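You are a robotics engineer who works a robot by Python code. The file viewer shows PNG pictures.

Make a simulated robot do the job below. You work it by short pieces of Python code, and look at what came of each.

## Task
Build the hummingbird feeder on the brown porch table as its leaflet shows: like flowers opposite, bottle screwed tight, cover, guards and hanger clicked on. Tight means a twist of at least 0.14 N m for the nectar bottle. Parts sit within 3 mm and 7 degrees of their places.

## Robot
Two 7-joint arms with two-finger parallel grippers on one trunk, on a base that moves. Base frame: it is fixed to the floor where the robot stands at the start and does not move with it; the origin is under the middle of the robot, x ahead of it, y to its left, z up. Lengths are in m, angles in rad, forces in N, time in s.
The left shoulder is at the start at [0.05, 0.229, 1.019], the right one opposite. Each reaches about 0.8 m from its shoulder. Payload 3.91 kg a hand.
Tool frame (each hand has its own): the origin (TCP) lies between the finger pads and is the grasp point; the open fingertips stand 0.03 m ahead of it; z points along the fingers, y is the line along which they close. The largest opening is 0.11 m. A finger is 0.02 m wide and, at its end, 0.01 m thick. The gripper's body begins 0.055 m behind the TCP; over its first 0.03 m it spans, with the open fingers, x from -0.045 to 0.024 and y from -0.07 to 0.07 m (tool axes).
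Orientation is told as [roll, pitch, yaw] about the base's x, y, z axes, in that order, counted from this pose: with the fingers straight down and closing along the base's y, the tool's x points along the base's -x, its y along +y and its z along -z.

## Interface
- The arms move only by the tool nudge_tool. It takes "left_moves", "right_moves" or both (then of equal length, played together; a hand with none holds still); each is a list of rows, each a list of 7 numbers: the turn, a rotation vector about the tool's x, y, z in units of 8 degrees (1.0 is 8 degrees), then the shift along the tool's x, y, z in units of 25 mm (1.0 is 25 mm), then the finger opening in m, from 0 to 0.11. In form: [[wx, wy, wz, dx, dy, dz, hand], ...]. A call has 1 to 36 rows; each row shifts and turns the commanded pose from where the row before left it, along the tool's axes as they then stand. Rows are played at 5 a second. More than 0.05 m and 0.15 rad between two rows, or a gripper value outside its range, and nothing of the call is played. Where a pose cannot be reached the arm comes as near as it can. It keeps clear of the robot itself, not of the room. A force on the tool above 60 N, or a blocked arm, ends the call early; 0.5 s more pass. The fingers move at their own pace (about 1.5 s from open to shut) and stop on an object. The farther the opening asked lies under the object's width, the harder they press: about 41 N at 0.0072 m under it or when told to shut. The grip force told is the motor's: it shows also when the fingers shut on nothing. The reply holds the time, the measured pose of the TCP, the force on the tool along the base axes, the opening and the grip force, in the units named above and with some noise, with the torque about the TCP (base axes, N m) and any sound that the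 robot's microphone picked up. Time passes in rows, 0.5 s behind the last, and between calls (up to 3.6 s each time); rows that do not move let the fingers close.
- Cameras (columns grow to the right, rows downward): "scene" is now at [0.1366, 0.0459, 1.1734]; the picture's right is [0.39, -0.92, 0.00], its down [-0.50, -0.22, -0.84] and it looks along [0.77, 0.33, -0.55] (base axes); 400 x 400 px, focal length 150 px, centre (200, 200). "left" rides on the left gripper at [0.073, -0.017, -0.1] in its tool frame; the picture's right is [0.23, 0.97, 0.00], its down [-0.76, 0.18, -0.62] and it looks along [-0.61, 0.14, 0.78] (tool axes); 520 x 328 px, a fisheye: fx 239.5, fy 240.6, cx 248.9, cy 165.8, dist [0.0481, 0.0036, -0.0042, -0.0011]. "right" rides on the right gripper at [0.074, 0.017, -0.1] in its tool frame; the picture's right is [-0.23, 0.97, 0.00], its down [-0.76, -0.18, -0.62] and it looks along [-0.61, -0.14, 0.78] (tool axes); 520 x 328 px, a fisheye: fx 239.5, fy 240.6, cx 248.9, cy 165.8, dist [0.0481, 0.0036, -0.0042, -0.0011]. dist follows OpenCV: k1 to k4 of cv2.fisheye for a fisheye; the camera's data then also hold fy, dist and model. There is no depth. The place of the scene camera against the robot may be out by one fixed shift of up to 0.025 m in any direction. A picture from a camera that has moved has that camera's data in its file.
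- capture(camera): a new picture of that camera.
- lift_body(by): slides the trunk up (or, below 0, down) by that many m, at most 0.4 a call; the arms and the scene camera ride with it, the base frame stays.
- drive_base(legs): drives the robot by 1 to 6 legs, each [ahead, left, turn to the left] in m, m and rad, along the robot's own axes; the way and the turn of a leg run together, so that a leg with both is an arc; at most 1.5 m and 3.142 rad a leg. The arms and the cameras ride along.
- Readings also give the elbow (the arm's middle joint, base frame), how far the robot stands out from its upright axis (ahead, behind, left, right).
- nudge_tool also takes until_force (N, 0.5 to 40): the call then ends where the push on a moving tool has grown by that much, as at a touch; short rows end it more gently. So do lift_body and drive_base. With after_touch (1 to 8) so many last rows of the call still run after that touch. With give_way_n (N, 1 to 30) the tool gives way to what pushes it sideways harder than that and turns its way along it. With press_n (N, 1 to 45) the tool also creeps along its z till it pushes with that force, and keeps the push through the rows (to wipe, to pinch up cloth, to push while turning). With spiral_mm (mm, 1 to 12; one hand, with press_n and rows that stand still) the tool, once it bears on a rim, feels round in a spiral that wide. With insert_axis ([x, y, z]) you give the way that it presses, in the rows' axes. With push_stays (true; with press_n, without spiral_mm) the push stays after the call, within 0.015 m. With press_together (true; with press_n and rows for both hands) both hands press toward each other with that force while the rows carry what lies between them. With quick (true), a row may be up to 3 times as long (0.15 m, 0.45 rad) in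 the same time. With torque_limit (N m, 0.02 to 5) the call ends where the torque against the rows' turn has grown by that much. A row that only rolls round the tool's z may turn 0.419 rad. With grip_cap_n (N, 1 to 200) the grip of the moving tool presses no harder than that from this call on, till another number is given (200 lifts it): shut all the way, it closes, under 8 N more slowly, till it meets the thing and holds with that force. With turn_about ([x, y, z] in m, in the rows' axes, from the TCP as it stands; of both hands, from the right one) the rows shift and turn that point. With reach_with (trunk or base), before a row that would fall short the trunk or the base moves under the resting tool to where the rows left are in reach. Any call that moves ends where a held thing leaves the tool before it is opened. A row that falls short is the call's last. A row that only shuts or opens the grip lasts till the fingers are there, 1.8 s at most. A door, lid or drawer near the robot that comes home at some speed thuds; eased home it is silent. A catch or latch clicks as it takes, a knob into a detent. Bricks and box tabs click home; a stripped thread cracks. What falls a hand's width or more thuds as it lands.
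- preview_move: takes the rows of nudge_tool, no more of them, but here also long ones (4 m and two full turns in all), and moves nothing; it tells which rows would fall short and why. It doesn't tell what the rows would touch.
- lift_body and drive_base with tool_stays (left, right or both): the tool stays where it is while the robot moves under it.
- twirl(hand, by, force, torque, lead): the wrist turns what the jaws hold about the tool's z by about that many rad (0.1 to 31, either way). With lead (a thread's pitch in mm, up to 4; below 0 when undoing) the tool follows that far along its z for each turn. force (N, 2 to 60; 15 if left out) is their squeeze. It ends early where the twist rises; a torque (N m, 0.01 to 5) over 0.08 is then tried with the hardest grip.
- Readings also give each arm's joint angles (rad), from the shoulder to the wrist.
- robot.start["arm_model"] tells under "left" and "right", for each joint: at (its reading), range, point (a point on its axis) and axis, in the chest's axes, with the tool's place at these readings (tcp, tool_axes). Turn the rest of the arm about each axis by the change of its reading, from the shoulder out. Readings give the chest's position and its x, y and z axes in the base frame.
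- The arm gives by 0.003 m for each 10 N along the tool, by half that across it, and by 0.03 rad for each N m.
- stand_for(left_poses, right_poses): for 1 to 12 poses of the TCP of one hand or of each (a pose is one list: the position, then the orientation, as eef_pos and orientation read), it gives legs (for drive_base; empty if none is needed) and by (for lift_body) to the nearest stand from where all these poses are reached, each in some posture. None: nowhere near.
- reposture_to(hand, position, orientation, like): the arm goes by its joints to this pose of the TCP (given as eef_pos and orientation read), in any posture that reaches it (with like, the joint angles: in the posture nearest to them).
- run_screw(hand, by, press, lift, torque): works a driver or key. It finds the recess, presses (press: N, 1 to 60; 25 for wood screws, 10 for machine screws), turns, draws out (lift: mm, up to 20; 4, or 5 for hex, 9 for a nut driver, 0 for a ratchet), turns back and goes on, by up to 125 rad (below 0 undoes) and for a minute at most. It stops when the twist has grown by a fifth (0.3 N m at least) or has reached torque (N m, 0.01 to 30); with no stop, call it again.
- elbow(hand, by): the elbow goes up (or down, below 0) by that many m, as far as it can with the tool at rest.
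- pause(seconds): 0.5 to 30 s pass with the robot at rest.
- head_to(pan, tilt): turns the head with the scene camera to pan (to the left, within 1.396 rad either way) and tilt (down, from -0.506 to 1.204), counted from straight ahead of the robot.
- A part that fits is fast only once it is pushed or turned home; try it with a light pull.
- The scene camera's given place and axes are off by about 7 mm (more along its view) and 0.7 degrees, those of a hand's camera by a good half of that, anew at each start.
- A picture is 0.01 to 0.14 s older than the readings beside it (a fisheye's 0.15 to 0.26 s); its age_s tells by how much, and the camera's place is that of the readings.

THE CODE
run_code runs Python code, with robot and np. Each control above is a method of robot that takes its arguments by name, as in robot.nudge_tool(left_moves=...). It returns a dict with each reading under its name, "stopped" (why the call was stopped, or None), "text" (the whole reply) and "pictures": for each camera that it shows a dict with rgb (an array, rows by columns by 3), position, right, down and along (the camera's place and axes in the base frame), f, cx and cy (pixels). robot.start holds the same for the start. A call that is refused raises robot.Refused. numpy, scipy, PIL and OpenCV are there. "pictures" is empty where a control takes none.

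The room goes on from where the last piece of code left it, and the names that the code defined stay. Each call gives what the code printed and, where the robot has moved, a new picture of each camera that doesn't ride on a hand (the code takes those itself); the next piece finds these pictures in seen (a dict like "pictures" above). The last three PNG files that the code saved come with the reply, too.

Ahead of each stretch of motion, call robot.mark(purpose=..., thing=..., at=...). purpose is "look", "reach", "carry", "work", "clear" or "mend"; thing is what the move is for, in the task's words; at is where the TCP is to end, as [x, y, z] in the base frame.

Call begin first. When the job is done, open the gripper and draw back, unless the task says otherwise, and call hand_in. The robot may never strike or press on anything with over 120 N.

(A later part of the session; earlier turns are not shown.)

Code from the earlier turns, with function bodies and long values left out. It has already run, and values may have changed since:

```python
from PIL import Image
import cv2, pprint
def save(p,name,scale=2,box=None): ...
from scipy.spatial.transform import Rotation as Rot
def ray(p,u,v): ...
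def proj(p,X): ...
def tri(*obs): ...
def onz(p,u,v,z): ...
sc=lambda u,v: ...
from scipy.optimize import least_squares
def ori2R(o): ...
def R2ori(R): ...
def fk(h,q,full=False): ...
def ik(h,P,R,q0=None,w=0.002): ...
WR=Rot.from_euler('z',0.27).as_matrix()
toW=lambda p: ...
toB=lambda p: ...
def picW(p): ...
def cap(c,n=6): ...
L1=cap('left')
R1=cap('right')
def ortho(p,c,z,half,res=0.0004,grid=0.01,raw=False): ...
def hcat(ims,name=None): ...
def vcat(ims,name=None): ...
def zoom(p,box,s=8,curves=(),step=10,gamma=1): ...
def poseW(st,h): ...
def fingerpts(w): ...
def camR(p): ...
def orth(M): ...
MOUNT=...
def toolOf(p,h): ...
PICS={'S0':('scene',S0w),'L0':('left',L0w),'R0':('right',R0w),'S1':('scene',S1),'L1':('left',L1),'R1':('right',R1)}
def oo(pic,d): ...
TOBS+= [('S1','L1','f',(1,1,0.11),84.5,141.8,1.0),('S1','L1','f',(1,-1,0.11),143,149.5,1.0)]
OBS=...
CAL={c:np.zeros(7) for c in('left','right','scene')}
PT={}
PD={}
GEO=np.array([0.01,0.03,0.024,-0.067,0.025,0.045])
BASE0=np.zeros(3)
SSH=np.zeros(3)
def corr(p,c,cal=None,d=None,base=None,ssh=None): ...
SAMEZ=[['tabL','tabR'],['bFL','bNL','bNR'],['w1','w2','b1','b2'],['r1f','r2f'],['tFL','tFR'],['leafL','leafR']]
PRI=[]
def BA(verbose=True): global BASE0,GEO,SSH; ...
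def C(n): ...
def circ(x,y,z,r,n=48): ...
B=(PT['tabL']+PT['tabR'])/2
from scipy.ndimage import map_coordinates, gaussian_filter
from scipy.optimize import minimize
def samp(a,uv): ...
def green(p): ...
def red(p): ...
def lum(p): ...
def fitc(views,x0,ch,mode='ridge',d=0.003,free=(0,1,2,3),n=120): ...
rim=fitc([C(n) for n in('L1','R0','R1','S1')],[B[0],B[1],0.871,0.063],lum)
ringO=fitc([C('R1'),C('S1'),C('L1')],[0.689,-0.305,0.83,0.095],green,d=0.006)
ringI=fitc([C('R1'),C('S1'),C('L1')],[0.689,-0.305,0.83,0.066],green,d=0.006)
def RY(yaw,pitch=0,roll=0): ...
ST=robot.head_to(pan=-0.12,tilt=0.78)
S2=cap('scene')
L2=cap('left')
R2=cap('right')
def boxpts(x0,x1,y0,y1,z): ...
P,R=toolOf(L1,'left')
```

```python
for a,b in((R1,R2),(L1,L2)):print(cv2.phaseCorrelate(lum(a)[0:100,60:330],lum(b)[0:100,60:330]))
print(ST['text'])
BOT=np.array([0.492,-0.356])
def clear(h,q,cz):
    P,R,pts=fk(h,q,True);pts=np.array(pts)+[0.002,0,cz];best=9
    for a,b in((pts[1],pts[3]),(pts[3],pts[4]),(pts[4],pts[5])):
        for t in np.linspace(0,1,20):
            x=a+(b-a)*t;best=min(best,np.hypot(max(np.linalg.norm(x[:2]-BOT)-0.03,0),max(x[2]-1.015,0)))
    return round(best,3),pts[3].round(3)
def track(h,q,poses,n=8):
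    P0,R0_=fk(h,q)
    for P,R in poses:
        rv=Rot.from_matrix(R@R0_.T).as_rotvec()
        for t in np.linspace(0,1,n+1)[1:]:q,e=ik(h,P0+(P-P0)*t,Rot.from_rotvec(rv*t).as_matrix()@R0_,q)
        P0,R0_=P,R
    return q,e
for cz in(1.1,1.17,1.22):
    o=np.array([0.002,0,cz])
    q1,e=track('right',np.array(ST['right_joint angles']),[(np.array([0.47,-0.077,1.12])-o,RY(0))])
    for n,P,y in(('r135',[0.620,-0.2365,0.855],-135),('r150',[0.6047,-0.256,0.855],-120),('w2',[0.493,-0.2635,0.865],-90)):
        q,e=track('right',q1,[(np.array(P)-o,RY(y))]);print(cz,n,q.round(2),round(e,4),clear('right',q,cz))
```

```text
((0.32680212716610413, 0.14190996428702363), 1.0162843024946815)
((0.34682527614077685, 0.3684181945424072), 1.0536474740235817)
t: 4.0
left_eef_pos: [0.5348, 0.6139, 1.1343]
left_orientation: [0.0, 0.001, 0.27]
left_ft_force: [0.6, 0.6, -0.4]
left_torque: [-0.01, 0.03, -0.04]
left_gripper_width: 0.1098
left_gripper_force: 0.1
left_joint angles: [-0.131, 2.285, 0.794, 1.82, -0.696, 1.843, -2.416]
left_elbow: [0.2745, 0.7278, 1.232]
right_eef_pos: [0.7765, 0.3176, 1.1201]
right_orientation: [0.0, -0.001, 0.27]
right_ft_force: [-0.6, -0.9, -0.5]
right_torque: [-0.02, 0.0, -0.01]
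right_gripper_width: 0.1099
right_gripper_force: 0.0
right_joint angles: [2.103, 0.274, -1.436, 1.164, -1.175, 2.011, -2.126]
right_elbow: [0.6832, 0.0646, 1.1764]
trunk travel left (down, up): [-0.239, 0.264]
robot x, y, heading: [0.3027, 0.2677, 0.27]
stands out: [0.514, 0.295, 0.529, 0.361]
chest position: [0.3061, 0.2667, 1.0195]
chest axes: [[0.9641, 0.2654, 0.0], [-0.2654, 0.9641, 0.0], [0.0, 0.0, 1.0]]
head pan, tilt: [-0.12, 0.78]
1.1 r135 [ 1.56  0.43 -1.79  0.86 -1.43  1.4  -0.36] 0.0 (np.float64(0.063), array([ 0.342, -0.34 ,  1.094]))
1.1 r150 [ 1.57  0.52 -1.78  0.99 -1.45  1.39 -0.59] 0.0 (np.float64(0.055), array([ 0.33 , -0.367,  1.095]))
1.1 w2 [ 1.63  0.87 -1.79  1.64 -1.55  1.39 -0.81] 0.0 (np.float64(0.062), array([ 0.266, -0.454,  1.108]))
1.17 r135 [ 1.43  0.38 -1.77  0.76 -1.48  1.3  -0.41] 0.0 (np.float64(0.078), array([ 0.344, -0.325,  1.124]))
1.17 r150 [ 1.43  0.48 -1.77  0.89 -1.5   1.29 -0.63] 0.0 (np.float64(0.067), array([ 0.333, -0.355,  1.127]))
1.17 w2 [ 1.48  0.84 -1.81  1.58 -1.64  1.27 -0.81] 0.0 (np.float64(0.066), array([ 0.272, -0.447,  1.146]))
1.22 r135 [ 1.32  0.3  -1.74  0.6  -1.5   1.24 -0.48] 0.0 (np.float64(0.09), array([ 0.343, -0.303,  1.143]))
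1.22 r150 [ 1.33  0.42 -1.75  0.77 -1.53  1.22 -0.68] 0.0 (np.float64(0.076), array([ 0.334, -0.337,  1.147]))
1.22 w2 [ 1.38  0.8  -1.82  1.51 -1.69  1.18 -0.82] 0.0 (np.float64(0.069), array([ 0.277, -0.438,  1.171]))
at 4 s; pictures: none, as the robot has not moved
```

```python
from scipy.spatial.transform import Slerp
LOG=[]
def upd(st):
    global ST
    ST=st;LOG.append({k:v for k,v in st.items() if k!='pictures'});return st
upd(ST)
def fkW(st,h):
    P,R=fk(h,st[h+'_joint angles']);return P+np.array([0.0025,-0.0008,1.0193+(0.264-st['trunk travel left (down, up)'][1])]),R
def cur(h):return poseW(ST,h)
GRIP={'left':0.11,'right':0.11};CMD={}
def rows_from(P0,R0_,poses,gs):
    rows=[]
    for (P,R),g in zip(poses,gs):
        rows.append([*(Rot.from_matrix(R0_.T@R).as_rotvec()/np.radians(8)),*(R0_.T@(P-P0)/0.025),g]);P0,R0_=P,R
    return [[float(x) for x in r] for r in rows]
def plan(h,wps,g=None,v=0.045,w=0.14,blend=0.04,start=None,n=None):
    P0,R0_=start or CMD.get(h) or cur(h)
    Ps=[P0]+[np.array(p,float) for p,_ in wps];Rs=[R0_]
    for _,r in wps:Rs.append(Rs[-1] if r is None else r)
    Ps=np.array(Ps);K=len(Ps);sl=Slerp(np.arange(K),Rot.from_matrix(Rs));Ls=np.linalg.norm(np.diff(Ps,axis=0),axis=1)+1e-9
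    A=np.c_[Ps,np.arange(K)];pts=[A[0]]
    def line(b):
        a=pts[-1]
        for t in np.linspace(0,1,30)[1:]:pts.append(a+(b-a)*t)
    for i in range(1,K-1):
        a=A[i]+(A[i-1]-A[i])*min(0.5,blend/Ls[i-1]);b=A[i]+(A[i+1]-A[i])*min(0.5,blend/Ls[i]);line(a)
        for t in np.linspace(0,1,20)[1:]:pts.append((1-t)**2*a+2*t*(1-t)*A[i]+t*t*b)
    line(A[-1]);pts=np.array(pts);pts[:,3]=np.clip(pts[:,3],0,K-1);rr=sl(pts[:,3])
    c=np.r_[0,np.cumsum(np.maximum(np.linalg.norm(np.diff(pts[:,:3],axis=0),axis=1)/v,(rr[:-1].inv()*rr[1:]).magnitude()/w)+1e-9)]
    def prof(N):k=np.arange(N);return np.minimum(1,np.minimum((k+1)/3,(N-k)/3))
    N=1
    while prof(N).sum()<c[-1]:N+=1
    N=max(N,n or 0);s=np.cumsum(prof(N));s=s/s[-1]*c[-1]
    X=np.stack([np.interp(s,c,pts[:,i]) for i in range(4)],1);poses=[(x[:3],sl(x[3]).as_matrix()) for x in X]
    return rows_from(P0,R0_,poses,[GRIP[h] if g is None else g]*N),poses[-1]
def show(h):
    P,R=cur(h);F,RF=fkW(ST,h)
    print(h,'t',ST['t'],'stop:',ST['stopped'],'\n pos',P.round(4),'fk',F.round(4),'ori',np.degrees(R2ori(R)).round(1),'F',(WR.T@ST[h+'_ft_force']).round(1),'T',(WR.T@ST[h+'_torque']).round(2),'w',ST[h+'_gripper_width'],ST[h+'_gripper_force'],'\n q',ST[h+'_joint angles'],'elbow',toW(ST[h+'_elbow']).round(3),'trunk',ST['trunk travel left (down, up)'])
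    for l in ST['text'].split('\n'):
        if not l.startswith(('t:','left_','right_','trunk travel','robot x','stands','chest','head')):print(' >>',l)
def play(moves,ends=None,**kw):
    upd(robot.nudge_tool(**{h+'_moves':r for h,r in moves.items()},**kw))
    for h,r in moves.items():
        GRIP[h]=r[-1][6];CMD[h]=ends[h] if ends and not ST['stopped'] and not kw.get('press_n') and not kw.get('give_way_n') else None;show(h)
def go(h,wps,g=None,v=0.045,w=0.14,blend=0.04,n=None,**kw):
    r,e=plan(h,wps,g,v,w,blend,n=n);play({h:r},{h:e},**kw)
def grip(h,g,**kw):play({h:[[0,0,0,0,0,0,g]]},{h:CMD.get(h)},**kw)
def mark(p,t,at):robot.mark(purpose=p,thing=t,at=[float(x) for x in toB(at)])
def pv(h,wps,**k):print(robot.preview_move(**{h+'_moves':plan(h,wps,**k)[0]})['text'])
RC=np.array([0.6872,-0.3038]);u135=np.array([-1,1])/2**.5
G=RC+0.0952*u135
mark('reach','perch ring',[*G,0.855])
upd(robot.lift_body(by=0.15,tool_stays='both'));show('left');show('right')
pv('right',[([*G,0.90],RY(-135))],g=0.02)
```

```text
left t 6.8 stop: None 
 pos [0.3155 0.273  1.1323] fk [0.3157 0.2735 1.1343] ori [-0.1  0.1  0. ] F [ 0.3  0.2 -0.7] T [-0.01  0.    0.  ] w 0.1098 0.0 
 q [-0.239, 2.098, 0.634, 2.213, -0.956, 1.524, -2.283] elbow [0.11  0.49  1.327] trunk [-0.389, 0.114]
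right t 6.8 stop: None 
 pos [ 0.469  -0.0775  1.1191] fk [ 0.4698 -0.0763  1.1201] ori [-0.  -0.1  0. ] F [-0.4 -0.5  1.5] T [ 0.02 -0.03 -0.01] w 0.1099 0.0 
 q [1.871, 0.417, -1.536, 1.536, -1.299, 1.735, -1.995] elbow [ 0.329 -0.339  1.254] trunk [-0.389, 0.114]
every row is in reach
at 7 s; pictures: scene
```

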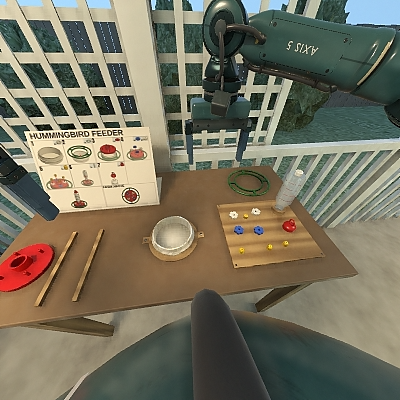

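```python
go('right',[([*G,0.895],RY(-135))],g=0.02)
def snap(n,c):
    p=cap(c);p['st']=LOG[-1];PICS[n]=(c,p);return p
snap('R3','right');snap('S3','scene')
print(toolOf(PICS['R3'][1],'right')[0])
zoom(C('R3'),(0,0,520,328),2,[circ(*ringO),circ(*ringI),np.array(list(PT.values()))],step=50).save('a.png')
ortho(C('R3'),(0.67,-0.28),0.832,0.13,0.0003,0.02).save('b.png')
zoom(C('S3'),(200,60,400,260),4,step=50).save('c.png')
```

```text
right t 11.0 stop: None 
 pos [ 0.6187 -0.2369  0.8955] fk [ 0.6191 -0.2354  0.8957] ori [ 1.000e-01  0.000e+00 -1.354e+02] F [ 0.1  0.6 -0.5] T [-0.01 -0.02 -0.03] w 0.0202 0.1 
 q [1.504, 0.415, -1.77, 0.84, -1.464, 1.365, -0.361] elbow [ 0.343 -0.335  1.146] trunk [-0.389, 0.114]
 >> right joints allow a turn about the tool's z of: [3.316, -2.618]
[ 0.62018136 -0.23652842  0.89545971]
at 11 s; pictures: scene, a.png, b.png, c.png
```

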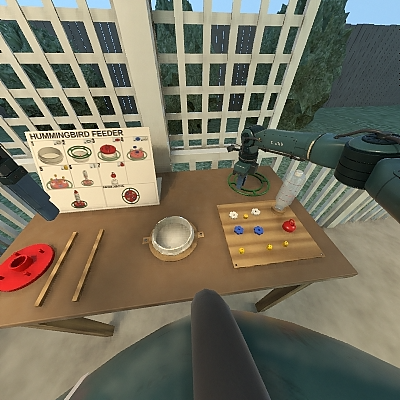

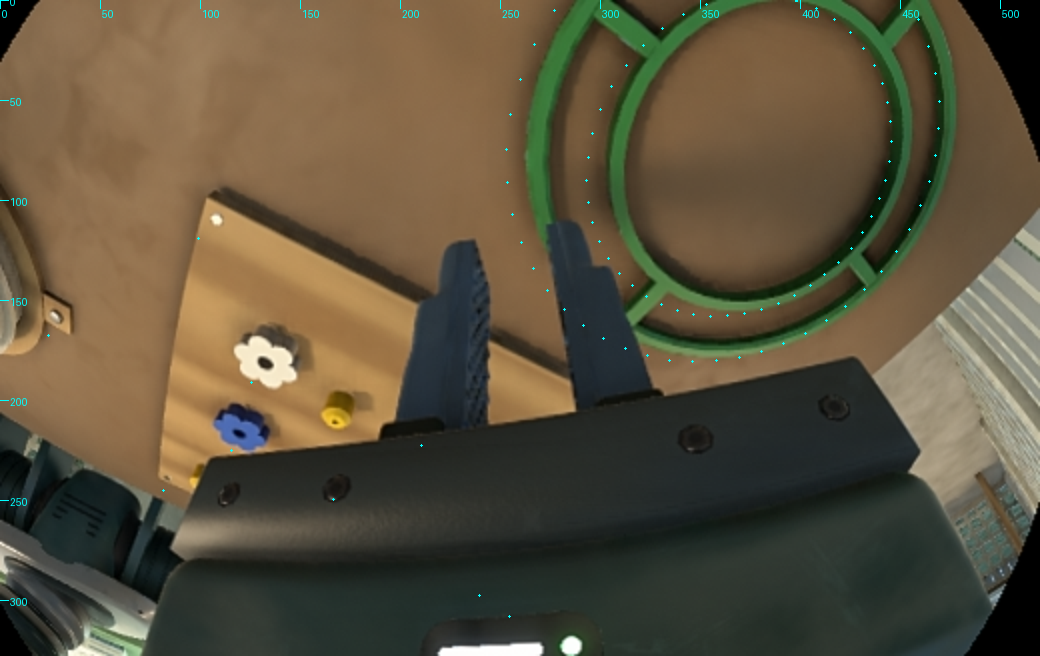

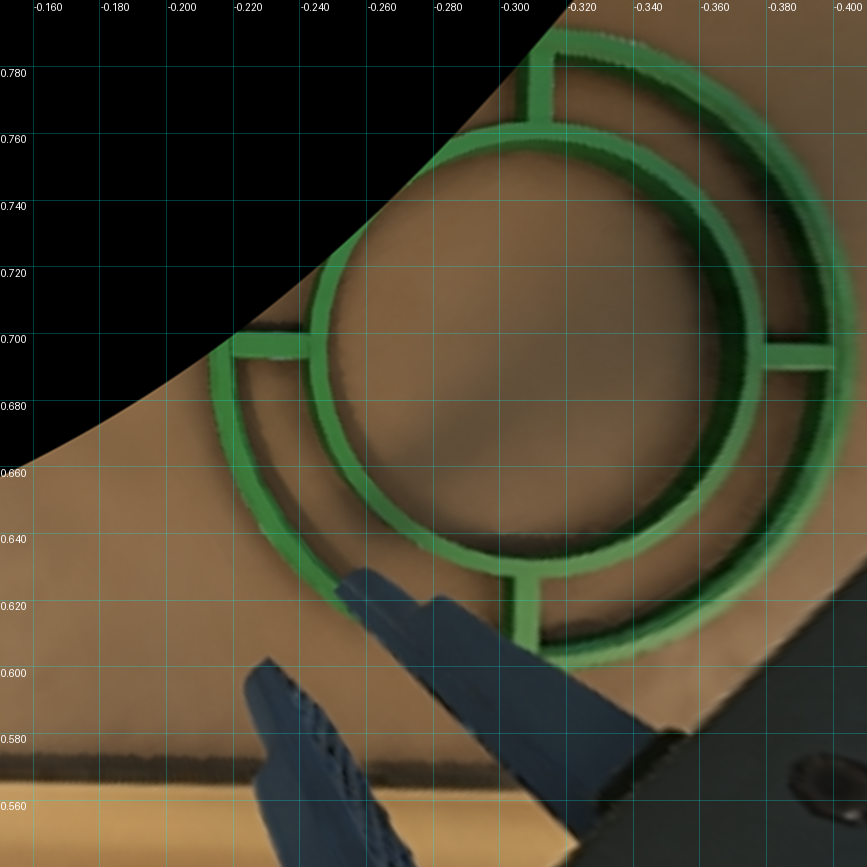

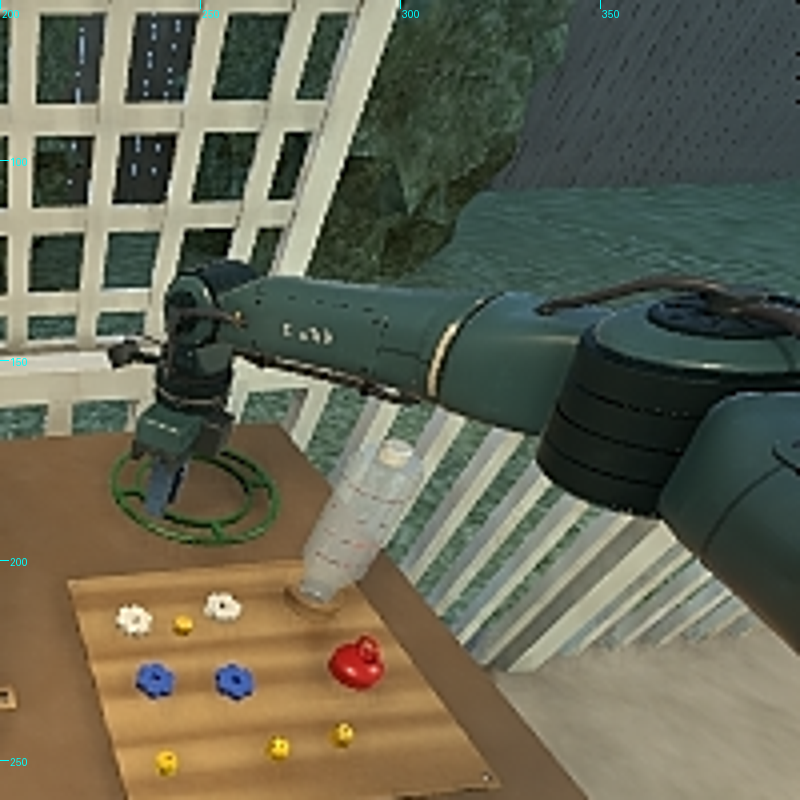

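```python
def tiles(pic,uvs,name,h=12,s=10,gamma=0.8,per=5):
    ims=[zoom(PICS[pic][1],(int(u)-h,int(v)-h,int(u)+h,int(v)+h),s,gamma=gamma,step=5) for u,v in uvs]
    return vcat([hcat(ims[i:i+per]) for i in range(0,len(ims),per)],name)
tiles('R3',[(108,109),(28,158),(132,181),(120,214),(83,239),(168,209),(237,122),(275,113),(245,147),(282,140)],'a.png')
zoom(C('R3'),(250,0,490,190),5,gamma=0.8).save('b.png')
```

```text
at 11 s; pictures: a.png, b.png
```

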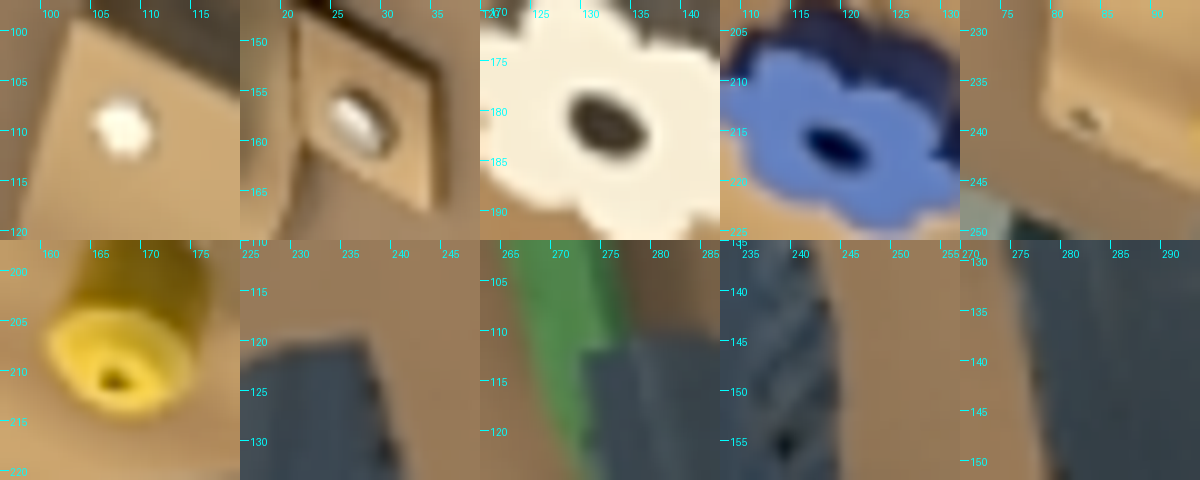

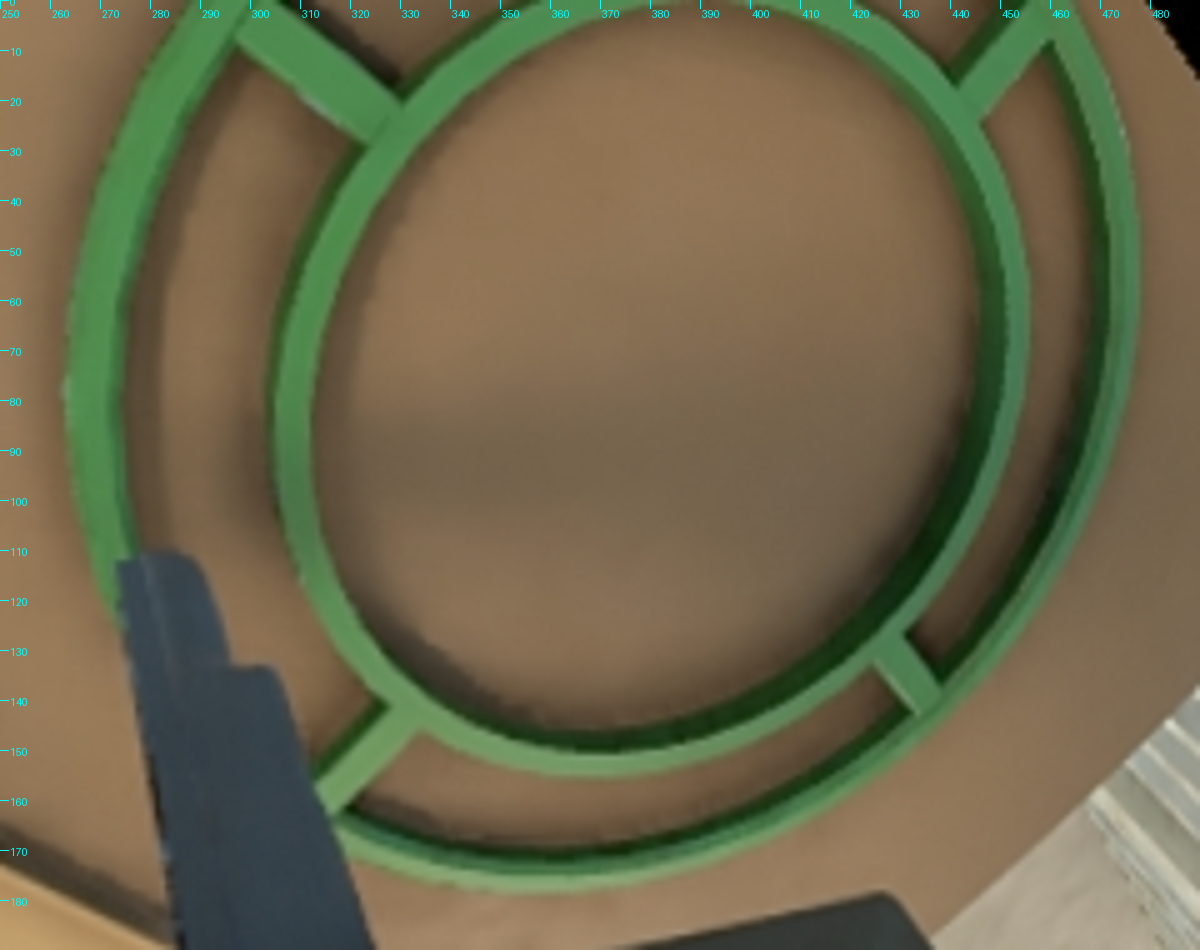

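```python
def fkW(st,h):
    P,R=fk(h,st[h+'_joint angles']);return P+np.array([0.0025,-0.0012,1.019+(0.264-st['trunk travel left (down, up)'][1])]),R
def refit_pose(p,h,st):
    P,R=fkW(st,h);R=orth(R);t,M=MOUNT[h];p.setdefault('raw',(p['position'],camR(p)));p['position']=P+R@t;Rc=R@M;p['right'],p['down'],p['along']=Rc.T;p['st']=st
refit_pose(L1,'left',LOG[0]);refit_pose(R1,'right',LOG[0]);refit_pose(PICS['R3'][1],'right',LOG[-1])
def snap(n,c):
    p=cap(c);p['st']=LOG[-1]
    if c!='scene':refit_pose(p,c,LOG[-1])
    ALL[n]=(c,p);return p
ALL=dict(PICS)
def C(n):
    c,p=ALL[n];return corr(p,c,None,PD.get(n),BASE0 if n[1:]=='0' else None)
def tiles(pic,uvs,name,h=12,s=10,gamma=0.8,per=5):
    ims=[zoom(ALL[pic][1],(int(u)-h,int(v)-h,int(u)+h,int(v)+h),s,gamma=gamma,step=5) for u,v in uvs]
    return vcat([hcat(ims[i:i+per]) for i in range(0,len(ims),per)],name)
def ob(pic,s=0.5,**d):
    PICS[pic]=ALL[pic]
    for n,(u,v) in d.items():OBS.append((pic,n,u,v,s))
ob('R3',0.4,bFL=(108.3,109.7),tabR=(28.1,158.2),w1=(132.8,181.4),b1=(119.7,217.0),bNL=(83.4,238.9))
ob('R3',0.8,sL=(330,27.5),sN=(332.6,140.3),sR=(426,128),sF=(441.8,22.5))
ob('R1',0.7,sL=(200.3,171.3),sF=(183.7,198.0))
ob('S2',0.6,sL=(240,154.3),sN=(263.3,162.3),sR=(273.7,152.7),sF=(250,146.3),tabR=(201.5,205.5),bNL=(247.5,239.3),w1=(241.3,184.7),w2=(268.3,181.5),b1=(248.8,200),b2=(273.8,200.3),tabL=(131.3,212.2))
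TOBS+=[('R3','R3','f',(1,-1,0.0202),237.5,119.7,0.6),('R3','R3','f',(1,1,0.0202),273,112.2,0.6)]
SAMEZ.append(['sL','sN','sR','sF'])
BA()
for k,v in PD.items():print(k,(v*1000).round(1))
```

```text
R3 bNL [0.7 0.5]
R1 sL [-2.9  0.4]
R1 sF [-2.2 -0.8]
S2 sL [1.7 0.1]
S2 sR [-1.1  0.2]
S2 sF [ 1.2 -0.1]
S1 f (1, 1, 0.11) [ 2.9 -0.5]
R3 f (1, 1, 0.0202) [-1.4  0.4]
cost 58.02707897241601 298
left [-0.2 -0.3 -6.9 -5.2 -3.4  0.4 -0.4] [0.3 0.6 0.8 2.3 1.8 1.6 1.8]
right [-6.9  0.2  1.7 -3.7 12.  -8.2  3.9] [0.2 0.6 0.8 2.4 1.6 1.6 2.1]
scene [-2.7 -1.1  3.5 -8.2  7.8 -0.3 -1.4] [3.1 5.  4.3 2.8 2.2 1.9 2.7]
[ 0.0094  0.03    0.022  -0.0618  0.0251  0.0458] [-0.0006 -0.     -0.0003] [ 0.0018  0.0155 -0.0118]
b1 [ 0.4241 -0.175   0.8331] [0.9 0.7 1.1]
b2 [ 0.4147 -0.2456  0.833 ] [1.  1.1 1.2]
bFL [ 0.5514 -0.132   0.8245] [0.7 0.6 1.2]
bNL [ 0.3075 -0.1296  0.8245] [0.9 0.8 1.2]
bNR [ 0.3095 -0.4147  0.8245] [1.4 1.3 1.2]
leafL [0.5966 0.5402 0.82  ] [2.3 2.8 2.4]
leafR [0.5955 0.1163 0.82  ] [1.8 1.1 2.4]
r1f [0.4882 0.4028 0.8283] [1.7 1.8 2.2]
r2f [0.4873 0.3123 0.8283] [1.5 1.4 2.2]
sF [ 0.7619 -0.3128  0.8258] [1.6 1.8 2.3]
sL [ 0.6948 -0.2458  0.8257] [0.9 1.  2.2]
sN [ 0.6268 -0.3102  0.8257] [1.  1.6 2.2]
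sR [ 0.6919 -0.3812  0.8257] [1.1 2.6 2.3]
tFL [0.2389 0.6093 0.8137] [1.5 2.7 2. ]
tFR [ 0.2433 -0.492   0.8136] [1.6 1.8 1.9]
tabL [0.4283 0.1535 0.8209] [1.  0.9 1.2]
tabR [ 0.4298 -0.0387  0.8207] [0.8 0.7 1.1]
w1 [ 0.4923 -0.1759  0.833 ] [0.8 0.6 1.1]
w2 [ 0.4982 -0.2684  0.8331] [1.1 1.1 1.2]
S0 [-0.1 -0.   0.  -0.   0.1  0. ]
L0 [ 0.1  0.1  0.1 -0.1 -0.5  0.4]
R0 [-0.1 -0.1 -0.1 -0.3  0.6 -0.1]
S1 [ 0.   0.   0.  -0.  -0.1  0.1]
L1 [-0.1 -0.1 -0.3 -0.1  0.3 -0.5]
R1 [ 0.1  0.2  0.1  1.  -0.4 -1.3]
S2 [ 0.   0.  -0.1  0.   0.  -0.2]
R3 [-0.  -0.1  0.2  0.   0.5  3.9]
S3 [-0. -0. -0.  0. -0. -0.]
at 11 s; pictures: none, as the robot has not moved
```

```python
pts=np.array(list(PT.values()))
zoom(C('R1'),(110,15,300,212),6,[pts],gamma=0.7).save('a.png')
hcat([ortho(C(n),(0.6,-0.27),0.8255,(0.22,0.17),0.0005,0.02) for n in('R1','R3')],'b.png')
hcat([ortho(C(n),(0.6,-0.27),0.8255,(0.22,0.17),0.0005,0.02) for n in('L1','S2')],'c.png')
```

```text
at 11 s; pictures: a.png, b.png, c.png
```

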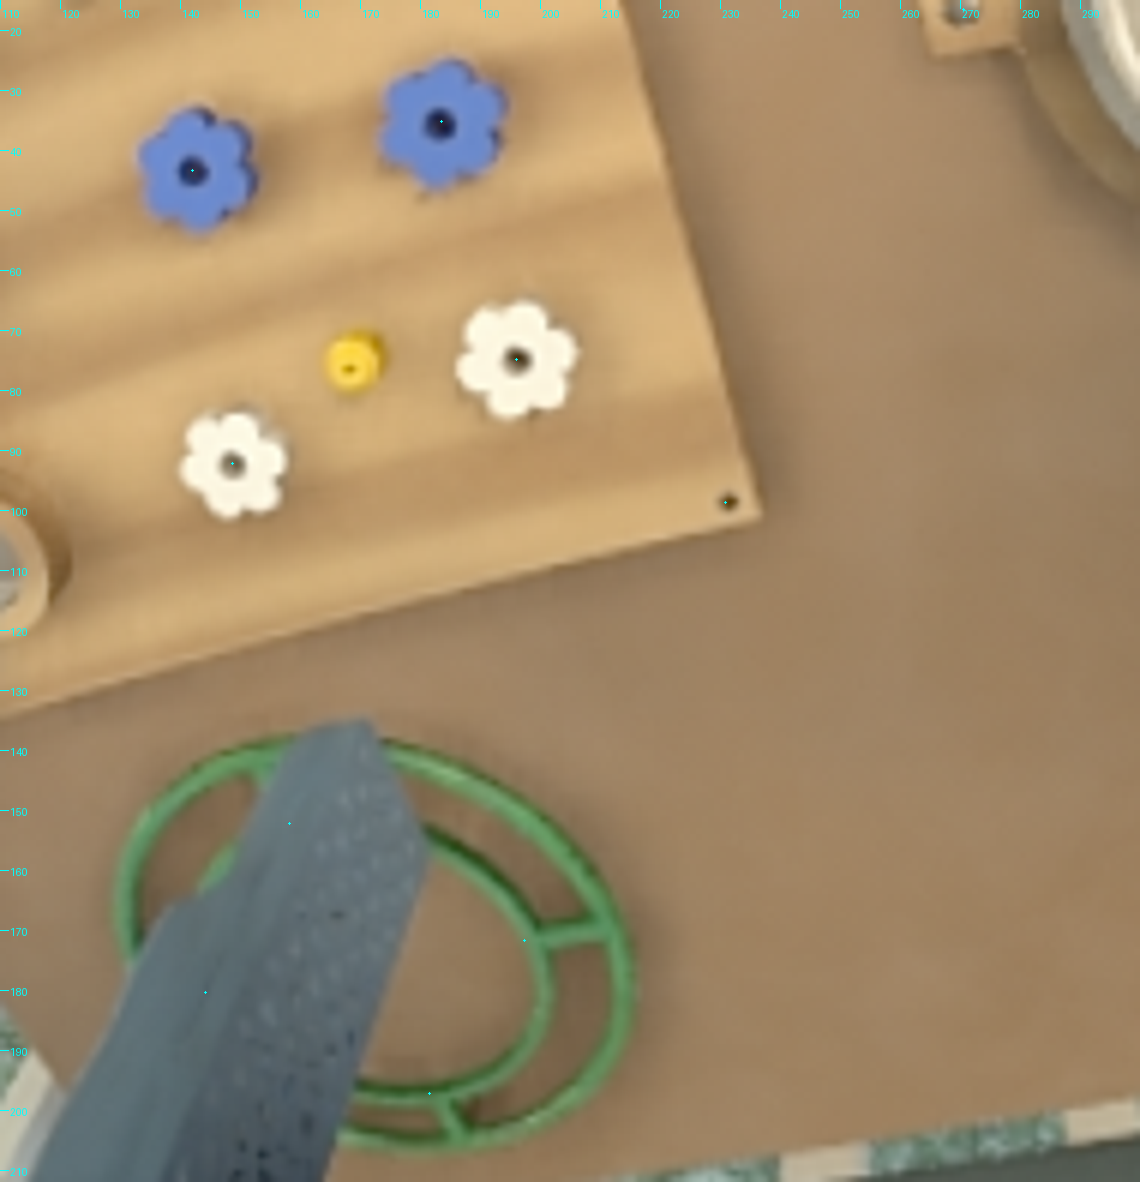

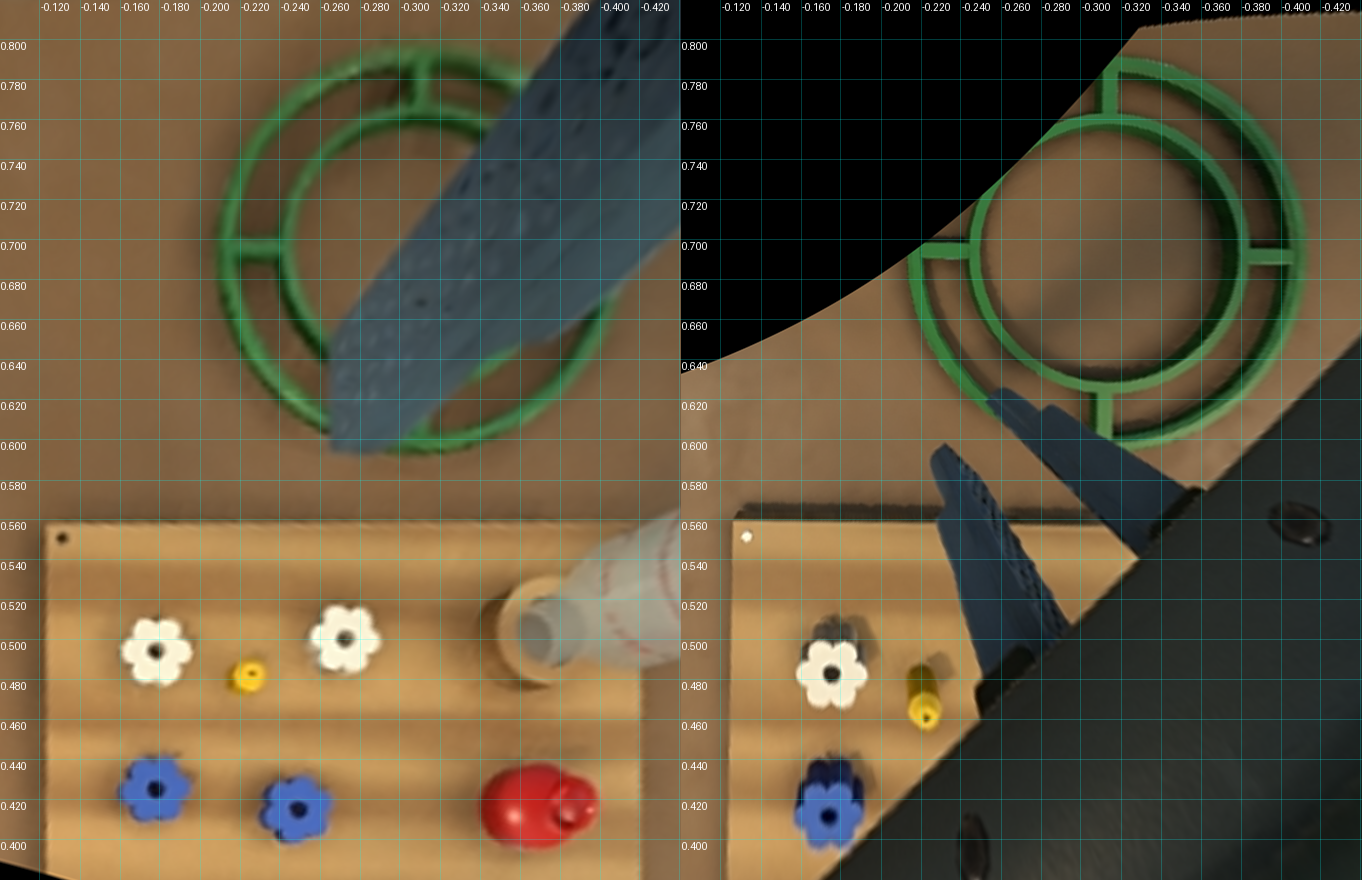

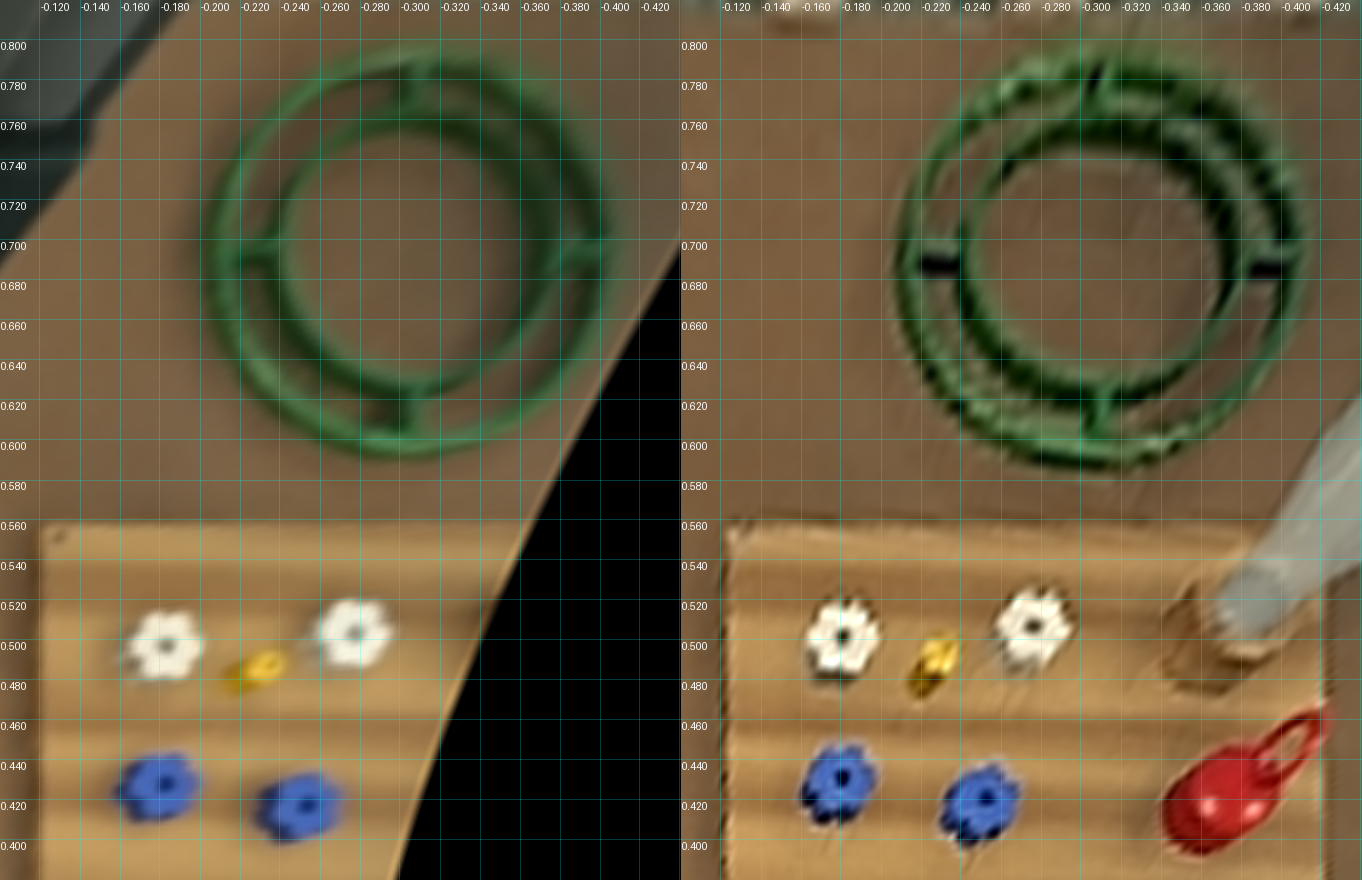

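```python
PSIG=np.r_[[0.0008]*3,0.003,0.003,0.008]
def BA(verbose=True):
    global GEO,BASE0,SSH
    names=sorted({o[1] for o in OBS});pics=list(PICS)
    for n in names:
        if n not in PT:o=[x for x in OBS if x[1]==n][0];PT[n]=onz(corr(PICS[o[0]][1],PICS[o[0]][0]),o[2],o[3],0.84)
    x0=np.r_[CAL['left'],CAL['right'],CAL['scene'],GEO,BASE0,SSH,np.concatenate([PD.get(p,np.zeros(6)) for p in pics]),np.concatenate([PT[n] for n in names])]
    def un(x):
        cal=dict(left=x[:7],right=x[7:14],scene=x[14:21]);k=33+6*len(pics)
        return cal,x[21:27],x[27:30],x[30:33],{p:x[33+6*i:39+6*i] for i,p in enumerate(pics)},{n:x[k+3*i:k+3*i+3] for i,n in enumerate(names)}
    TO={hp:toolOf(PICS[hp][1],PICS[hp][0]) for hp in {t[1] for t in TOBS}}
    OB={p:[o for o in OBS if o[0]==p] for p in pics};OA={p:np.array([o[2:] for o in OB[p]]) for p in pics}
    def f(x,rep=False):
        cal,g,b,ssh,pd,pt=un(x);r=[]
        Q={n:corr(p,c,cal[c],pd[n],b if n[1:]=='0' else None,ssh) for n,(c,p) in PICS.items()}
        for pic in pics:
            if not OB[pic]:continue
            e=proj(Q[pic],np.array([pt[o[1]] for o in OB[pic]]))-OA[pic][:,:2];r.append((e/OA[pic][:,2:]).ravel())
            if rep:
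                for o,ee in zip(OB[pic],e):
                    if np.abs(ee/o[4]).max()>1.8:print(pic,o[1],ee.round(1))
        Q0={hp:corr(PICS[hp][1],PICS[hp][0],cal[PICS[hp][0]]) for hp in TO}
        for pic,hp,k,a,u,v,s in TOBS:
            P,R=TO[hp];X=np.array([a[0]*g[0],a[1]*a[2]/2,g[1]]) if k=='f' else np.array([g[2],a[0]*g[4+a[1]],g[3]])
            e=(proj(Q0[hp],P+R@X) if pic==hp else proj(Q[pic],P+R@X+pd[hp][:3]))-(u,v);r.append(e/s)
            if rep and np.abs(e/s).max()>1.8:print(pic,k,a,e.round(1))
        for c in cal:r.append(cal[c]/(np.r_[[0.004]*3,[0.006]*3,0.003] if c!='scene' else np.r_[[0.007]*3,[0.012]*3,0.003]))
        r.append((g-[0.0097,0.03,0.024,-0.067,0.025,0.045])/[0.0007,0.0007,0.003,0.02,0.02,0.02]);r.append(b/[0.002,0.002,0.002]);r.append(ssh/0.014)
        for p in pics:r.append(pd[p]/PSIG)
        for G_ in SAMEZ:
            z=np.array([pt[n][2] for n in G_ if n in pt]);r.append((z-z.mean())/0.0003)
        for n,i,val,s in PRI:r.append([(pt[n][i]-val)/s])
        return np.concatenate(r)
    s=least_squares(f,x0,x_scale=0.001,loss='soft_l1',f_scale=2,max_nfev=25)
    cal,GEO,BASE0,SSH,pd,pt=un(s.x);CAL.update(cal);PD.update(pd);PT.update(pt)
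    sd=un(np.sqrt(np.diag(np.linalg.pinv(s.jac.T@s.jac))))
    f(s.x,True);print('cost',s.cost,len(s.fun),s.nfev)
    for c in cal:print(c,(cal[c]*1000).round(1),(sd[0][c]*1000).round(1))
    print(GEO.round(4),BASE0.round(4),SSH.round(4))
    if verbose:
        for n in names:
            if verbose is True or n in verbose:print(n,pt[n].round(4),(sd[5][n]*1000).round(1))
        for k,v in PD.items():print(k,(v*1000).round(1))
BA()
print(np.degrees(R2ori(orth(fkW(LOG[-1],'right')[1]))),np.degrees(R2ori(orth(fkW(LOG[0],'right')[1]))))
```

```text
R1 sL [-1.3  0.2]
S2 sR [-1.3  0.1]
S1 f (1, 1, 0.11) [ 2.9 -0.4]
R3 f (1, -1, 0.0202) [ 1.2 -0.5]
R3 f (1, 1, 0.0202) [-1.2  0.5]
cost 33.279541112737405 298 6
left [-0.2  0.1 -6.7 -2.7 -3.   0.6 -1.3] [0.4 0.6 0.8 2.9 2.7 2.1 2. ]
right [-6.6  0.6  1.8 -0.1  8.6 -6.6  2.1] [0.3 0.6 0.8 2.9 2.5 2.1 2.1]
scene [ -3.1  -2.2   4.9 -11.9   8.2   1.4  -0.5] [3.9 5.3 5.1 3.6 4.5 3.6 2.7]
[ 0.0094  0.0301  0.0221 -0.0621  0.025   0.0455] [-0.0016 -0.0005 -0.0008] [-0.0006  0.0144 -0.0107]
b1 [ 0.4222 -0.1771  0.8319] [1.1 0.9 1.4]
b2 [ 0.4123 -0.2471  0.8318] [1.2 1.3 1.4]
bFL [ 0.5501 -0.1326  0.8238] [0.9 0.8 1.4]
bNL [ 0.3056 -0.1317  0.8238] [1.1 1.1 1.4]
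bNR [ 0.3053 -0.4164  0.8238] [1.7 1.6 1.4]
leafL [0.5986 0.54   0.8188] [2.8 3.2 2.7]
leafR [0.5953 0.1149 0.8188] [2.  1.3 2.7]
r1f [0.4892 0.4027 0.8273] [2.  2.1 2.4]
r2f [0.4878 0.3119 0.8273] [1.8 1.6 2.4]
sF [ 0.7668 -0.3157  0.8198] [2.1 2.2 2.7]
sL [ 0.6966 -0.2469  0.8199] [1.2 1.4 2.7]
sN [ 0.6271 -0.3142  0.8198] [1.3 2.1 2.7]
sR [ 0.6955 -0.3867  0.8198] [1.6 3.2 2.7]
tFL [0.2392 0.6097 0.8138] [2.  3.2 2.1]
tFR [ 0.2387 -0.4928  0.8139] [1.9 2.1 2.1]
tabL [0.4276 0.1527 0.8207] [1.2 1.1 1.4]
tabR [ 0.4277 -0.0401  0.8207] [1.  0.9 1.4]
w1 [ 0.4906 -0.1775  0.8317] [1.  0.9 1.4]
w2 [ 0.496  -0.2705  0.8318] [1.3 1.3 1.4]
S0 [-0.2 -0.1  0.2  0.1 -0.4 -0.1]
L0 [ 0.2  0.1  0.1 -0.6 -1.6 -1.1]
R0 [-0.3 -0.1 -0.2 -0.2  2.  -1.9]
S1 [ 0.1  0.1 -0.  -0.8 -0.1 -1.7]
L1 [ 0.1 -0.2 -0.2  0.7 -0.2 -4.6]
R1 [-0.1 -0.2  0.   1.1 -0.7 -4. ]
S2 [ 0.1  0.  -0.2  0.5  0.8 -2.1]
R3 [ 0.1  0.4  0.3  0.7  0.5 20.4]
S3 [ 0.  0.  0.  0. -0. -0.]
[-8.28201540e-02 -1.69536243e-01 -1.35255043e+02] [-0.08836411  0.05573323 -0.03543356]
at 11 s; pictures: none, as the robot has not moved
```

```python
r=robot.capture(camera='right');print(r['text'],r['taken'],r['pictures']['right']['age_s'])
p=snap('R4','right')
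a=lum(ALL['R3'][1]);b=lum(p)
for bx in((80,80,150,140),(280,0,360,60),(400,100,470,160),(0,130,60,190)):
    print(cv2.phaseCorrelate(a[bx[1]:bx[3],bx[0]:bx[2]].copy(),b[bx[1]:bx[3],bx[0]:bx[2]].copy()))
Image.fromarray(np.clip(128+(b-a)*600,0,255).astype(np.uint8)).resize((1040,656)).save('a.png')
```

```text
taken  0.206
((0.005597306801114144, 0.03261381363642357), 0.9971222276315119)
((-0.019636654063063474, 0.0035030729730074484), 0.9901383669248421)
((0.003930285238546105, 0.011389341563177169), 1.0027360159729917)
((-0.016630439903746463, 0.015112006677590273), 0.9950046674512948)
at 11 s; pictures: a.png
```

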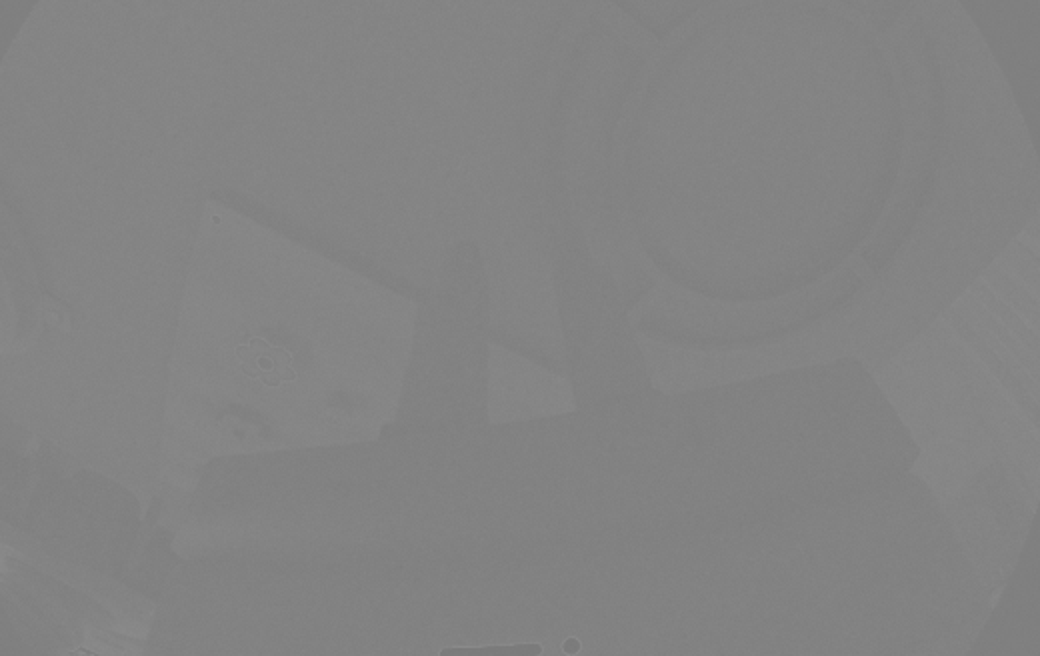

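```python
rim=fitc([C(n) for n in('L1','R0','R1','S1','S2')],[0.428,0.056,0.857,0.064],lum);print('rim',rim)
def gl(p):a=np.asarray(p['rgb'],float);return np.clip(a[...,1]-a[...,0],0,30)
for z in(0.820,0.823):
    print(fitc([C('R3')],[0.696,-0.315,z,0.069],gl,d=0.005,free=(0,1,3)),fitc([C('R3')],[0.696,-0.315,z,0.098],gl,d=0.006,free=(0,1,3)))
ortho(C('R3'),(0.65,-0.27),0.821,0.07,0.00015,0.01).save('b.png')
```

```text
rim [0.4285 0.0566 0.8566 0.0631]
[ 0.6962 -0.3162  0.82    0.0692] [ 0.6965 -0.3151  0.82    0.0982]
[ 0.6958 -0.314   0.823   0.068 ] [ 0.6962 -0.3129  0.823   0.0964]
at 11 s; pictures: b.png
```

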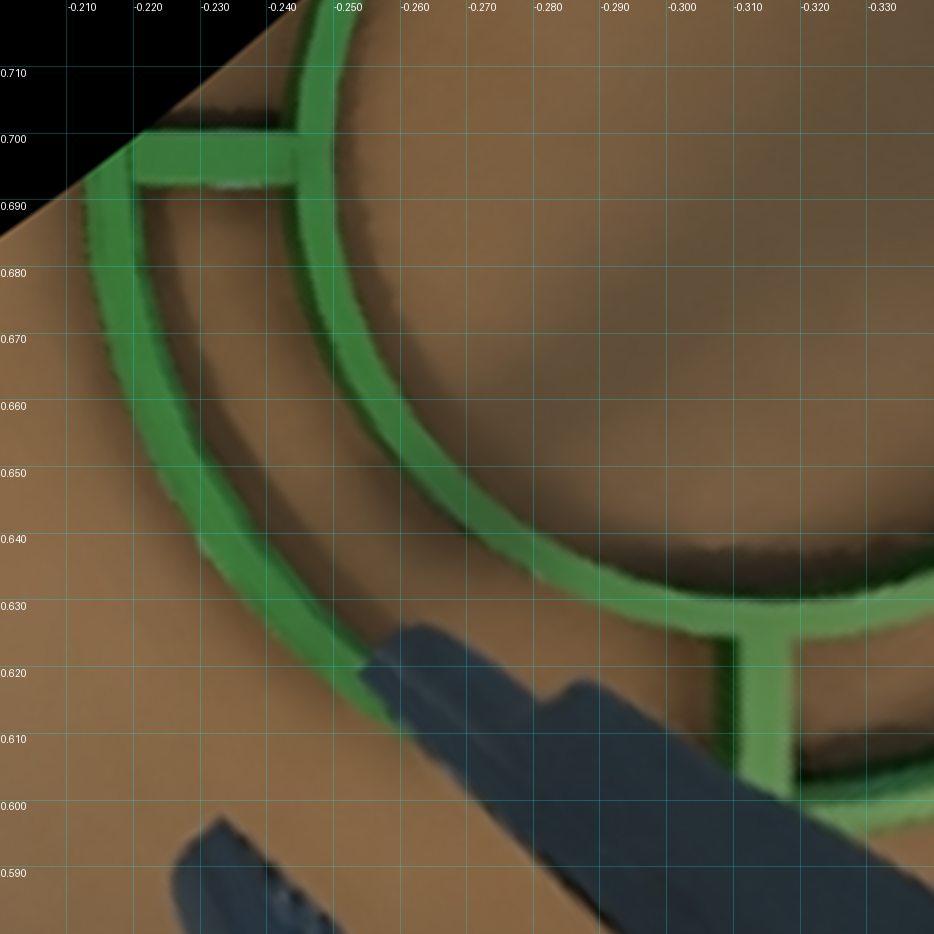

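```python
G=np.array([0.626,-0.2472])
q,e=track('right',np.array(ST['right_joint angles']),[(np.array([*G,0.844])-[0.0025,-0.0012,1.169],RY(-135))]);print(q.round(2),e,clear('right',q,1.169))
mark('reach','perch ring',[*G,0.845])
go('right',[([*G,0.872],None),([*G,0.858],None)],v=0.02)
play({'right':[[0,0,0,0,0,0.08,0.02]]*10},until_force=3)
snap('R5','right')
zoom(C('R5'),(0,0,520,328),2,[circ(0.696,-0.315,0.821,0.0975),circ(0.696,-0.315,0.821,0.0688),np.array(list(PT.values()))],step=50).save('a.png')
```

```text
[ 1.4   0.35 -1.77  0.67 -1.46  1.29 -0.47] 2.7456156737678472e-06 (np.float64(0.07), array([ 0.345, -0.317,  1.116]))
right t 12.3 stop: None 
 pos [ 0.6247 -0.2475  0.8588] fk [ 0.6261 -0.2461  0.8589] ori [-1.000e-01 -1.000e-01 -1.352e+02] F [0.5 0.5 1.1] T [-0.   -0.01  0.  ] w 0.0202 0.1 
 q [1.431, 0.367, -1.768, 0.705, -1.468, 1.312, -0.447] elbow [ 0.343 -0.322  1.126] trunk [-0.389, 0.114]
 >> right joints allow a turn about the tool's z of: [3.491, -2.443]
right t 13.4 stop: stopped in row 3 (right hand): the force on the tool changed by as much as was asked; the commanded pose now lies on the row's line, as far along as the tool got 
 pos [ 0.6258 -0.2466  0.8592] fk [ 0.6265 -0.245   0.8584] ori [-1.000e-01 -1.000e-01 -1.353e+02] F [-0.8 -0.6  0.5] T [ 0.   -0.03  0.01] w 0.0202 0.1 
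 q [1.429, 0.361, -1.766, 0.695, -1.466, 1.314, -0.45] elbow [ 0.344 -0.321  1.125] trunk [-0.389, 0.114]
 >> right joints allow a turn about the tool's z of: [3.491, -2.443]
 >> stopped in row 3 (right hand): the force on the tool changed by as much as was asked; the commanded pose now lies on the row's line, as far along as the tool got
at 13 s; pictures: scene, a.png
```

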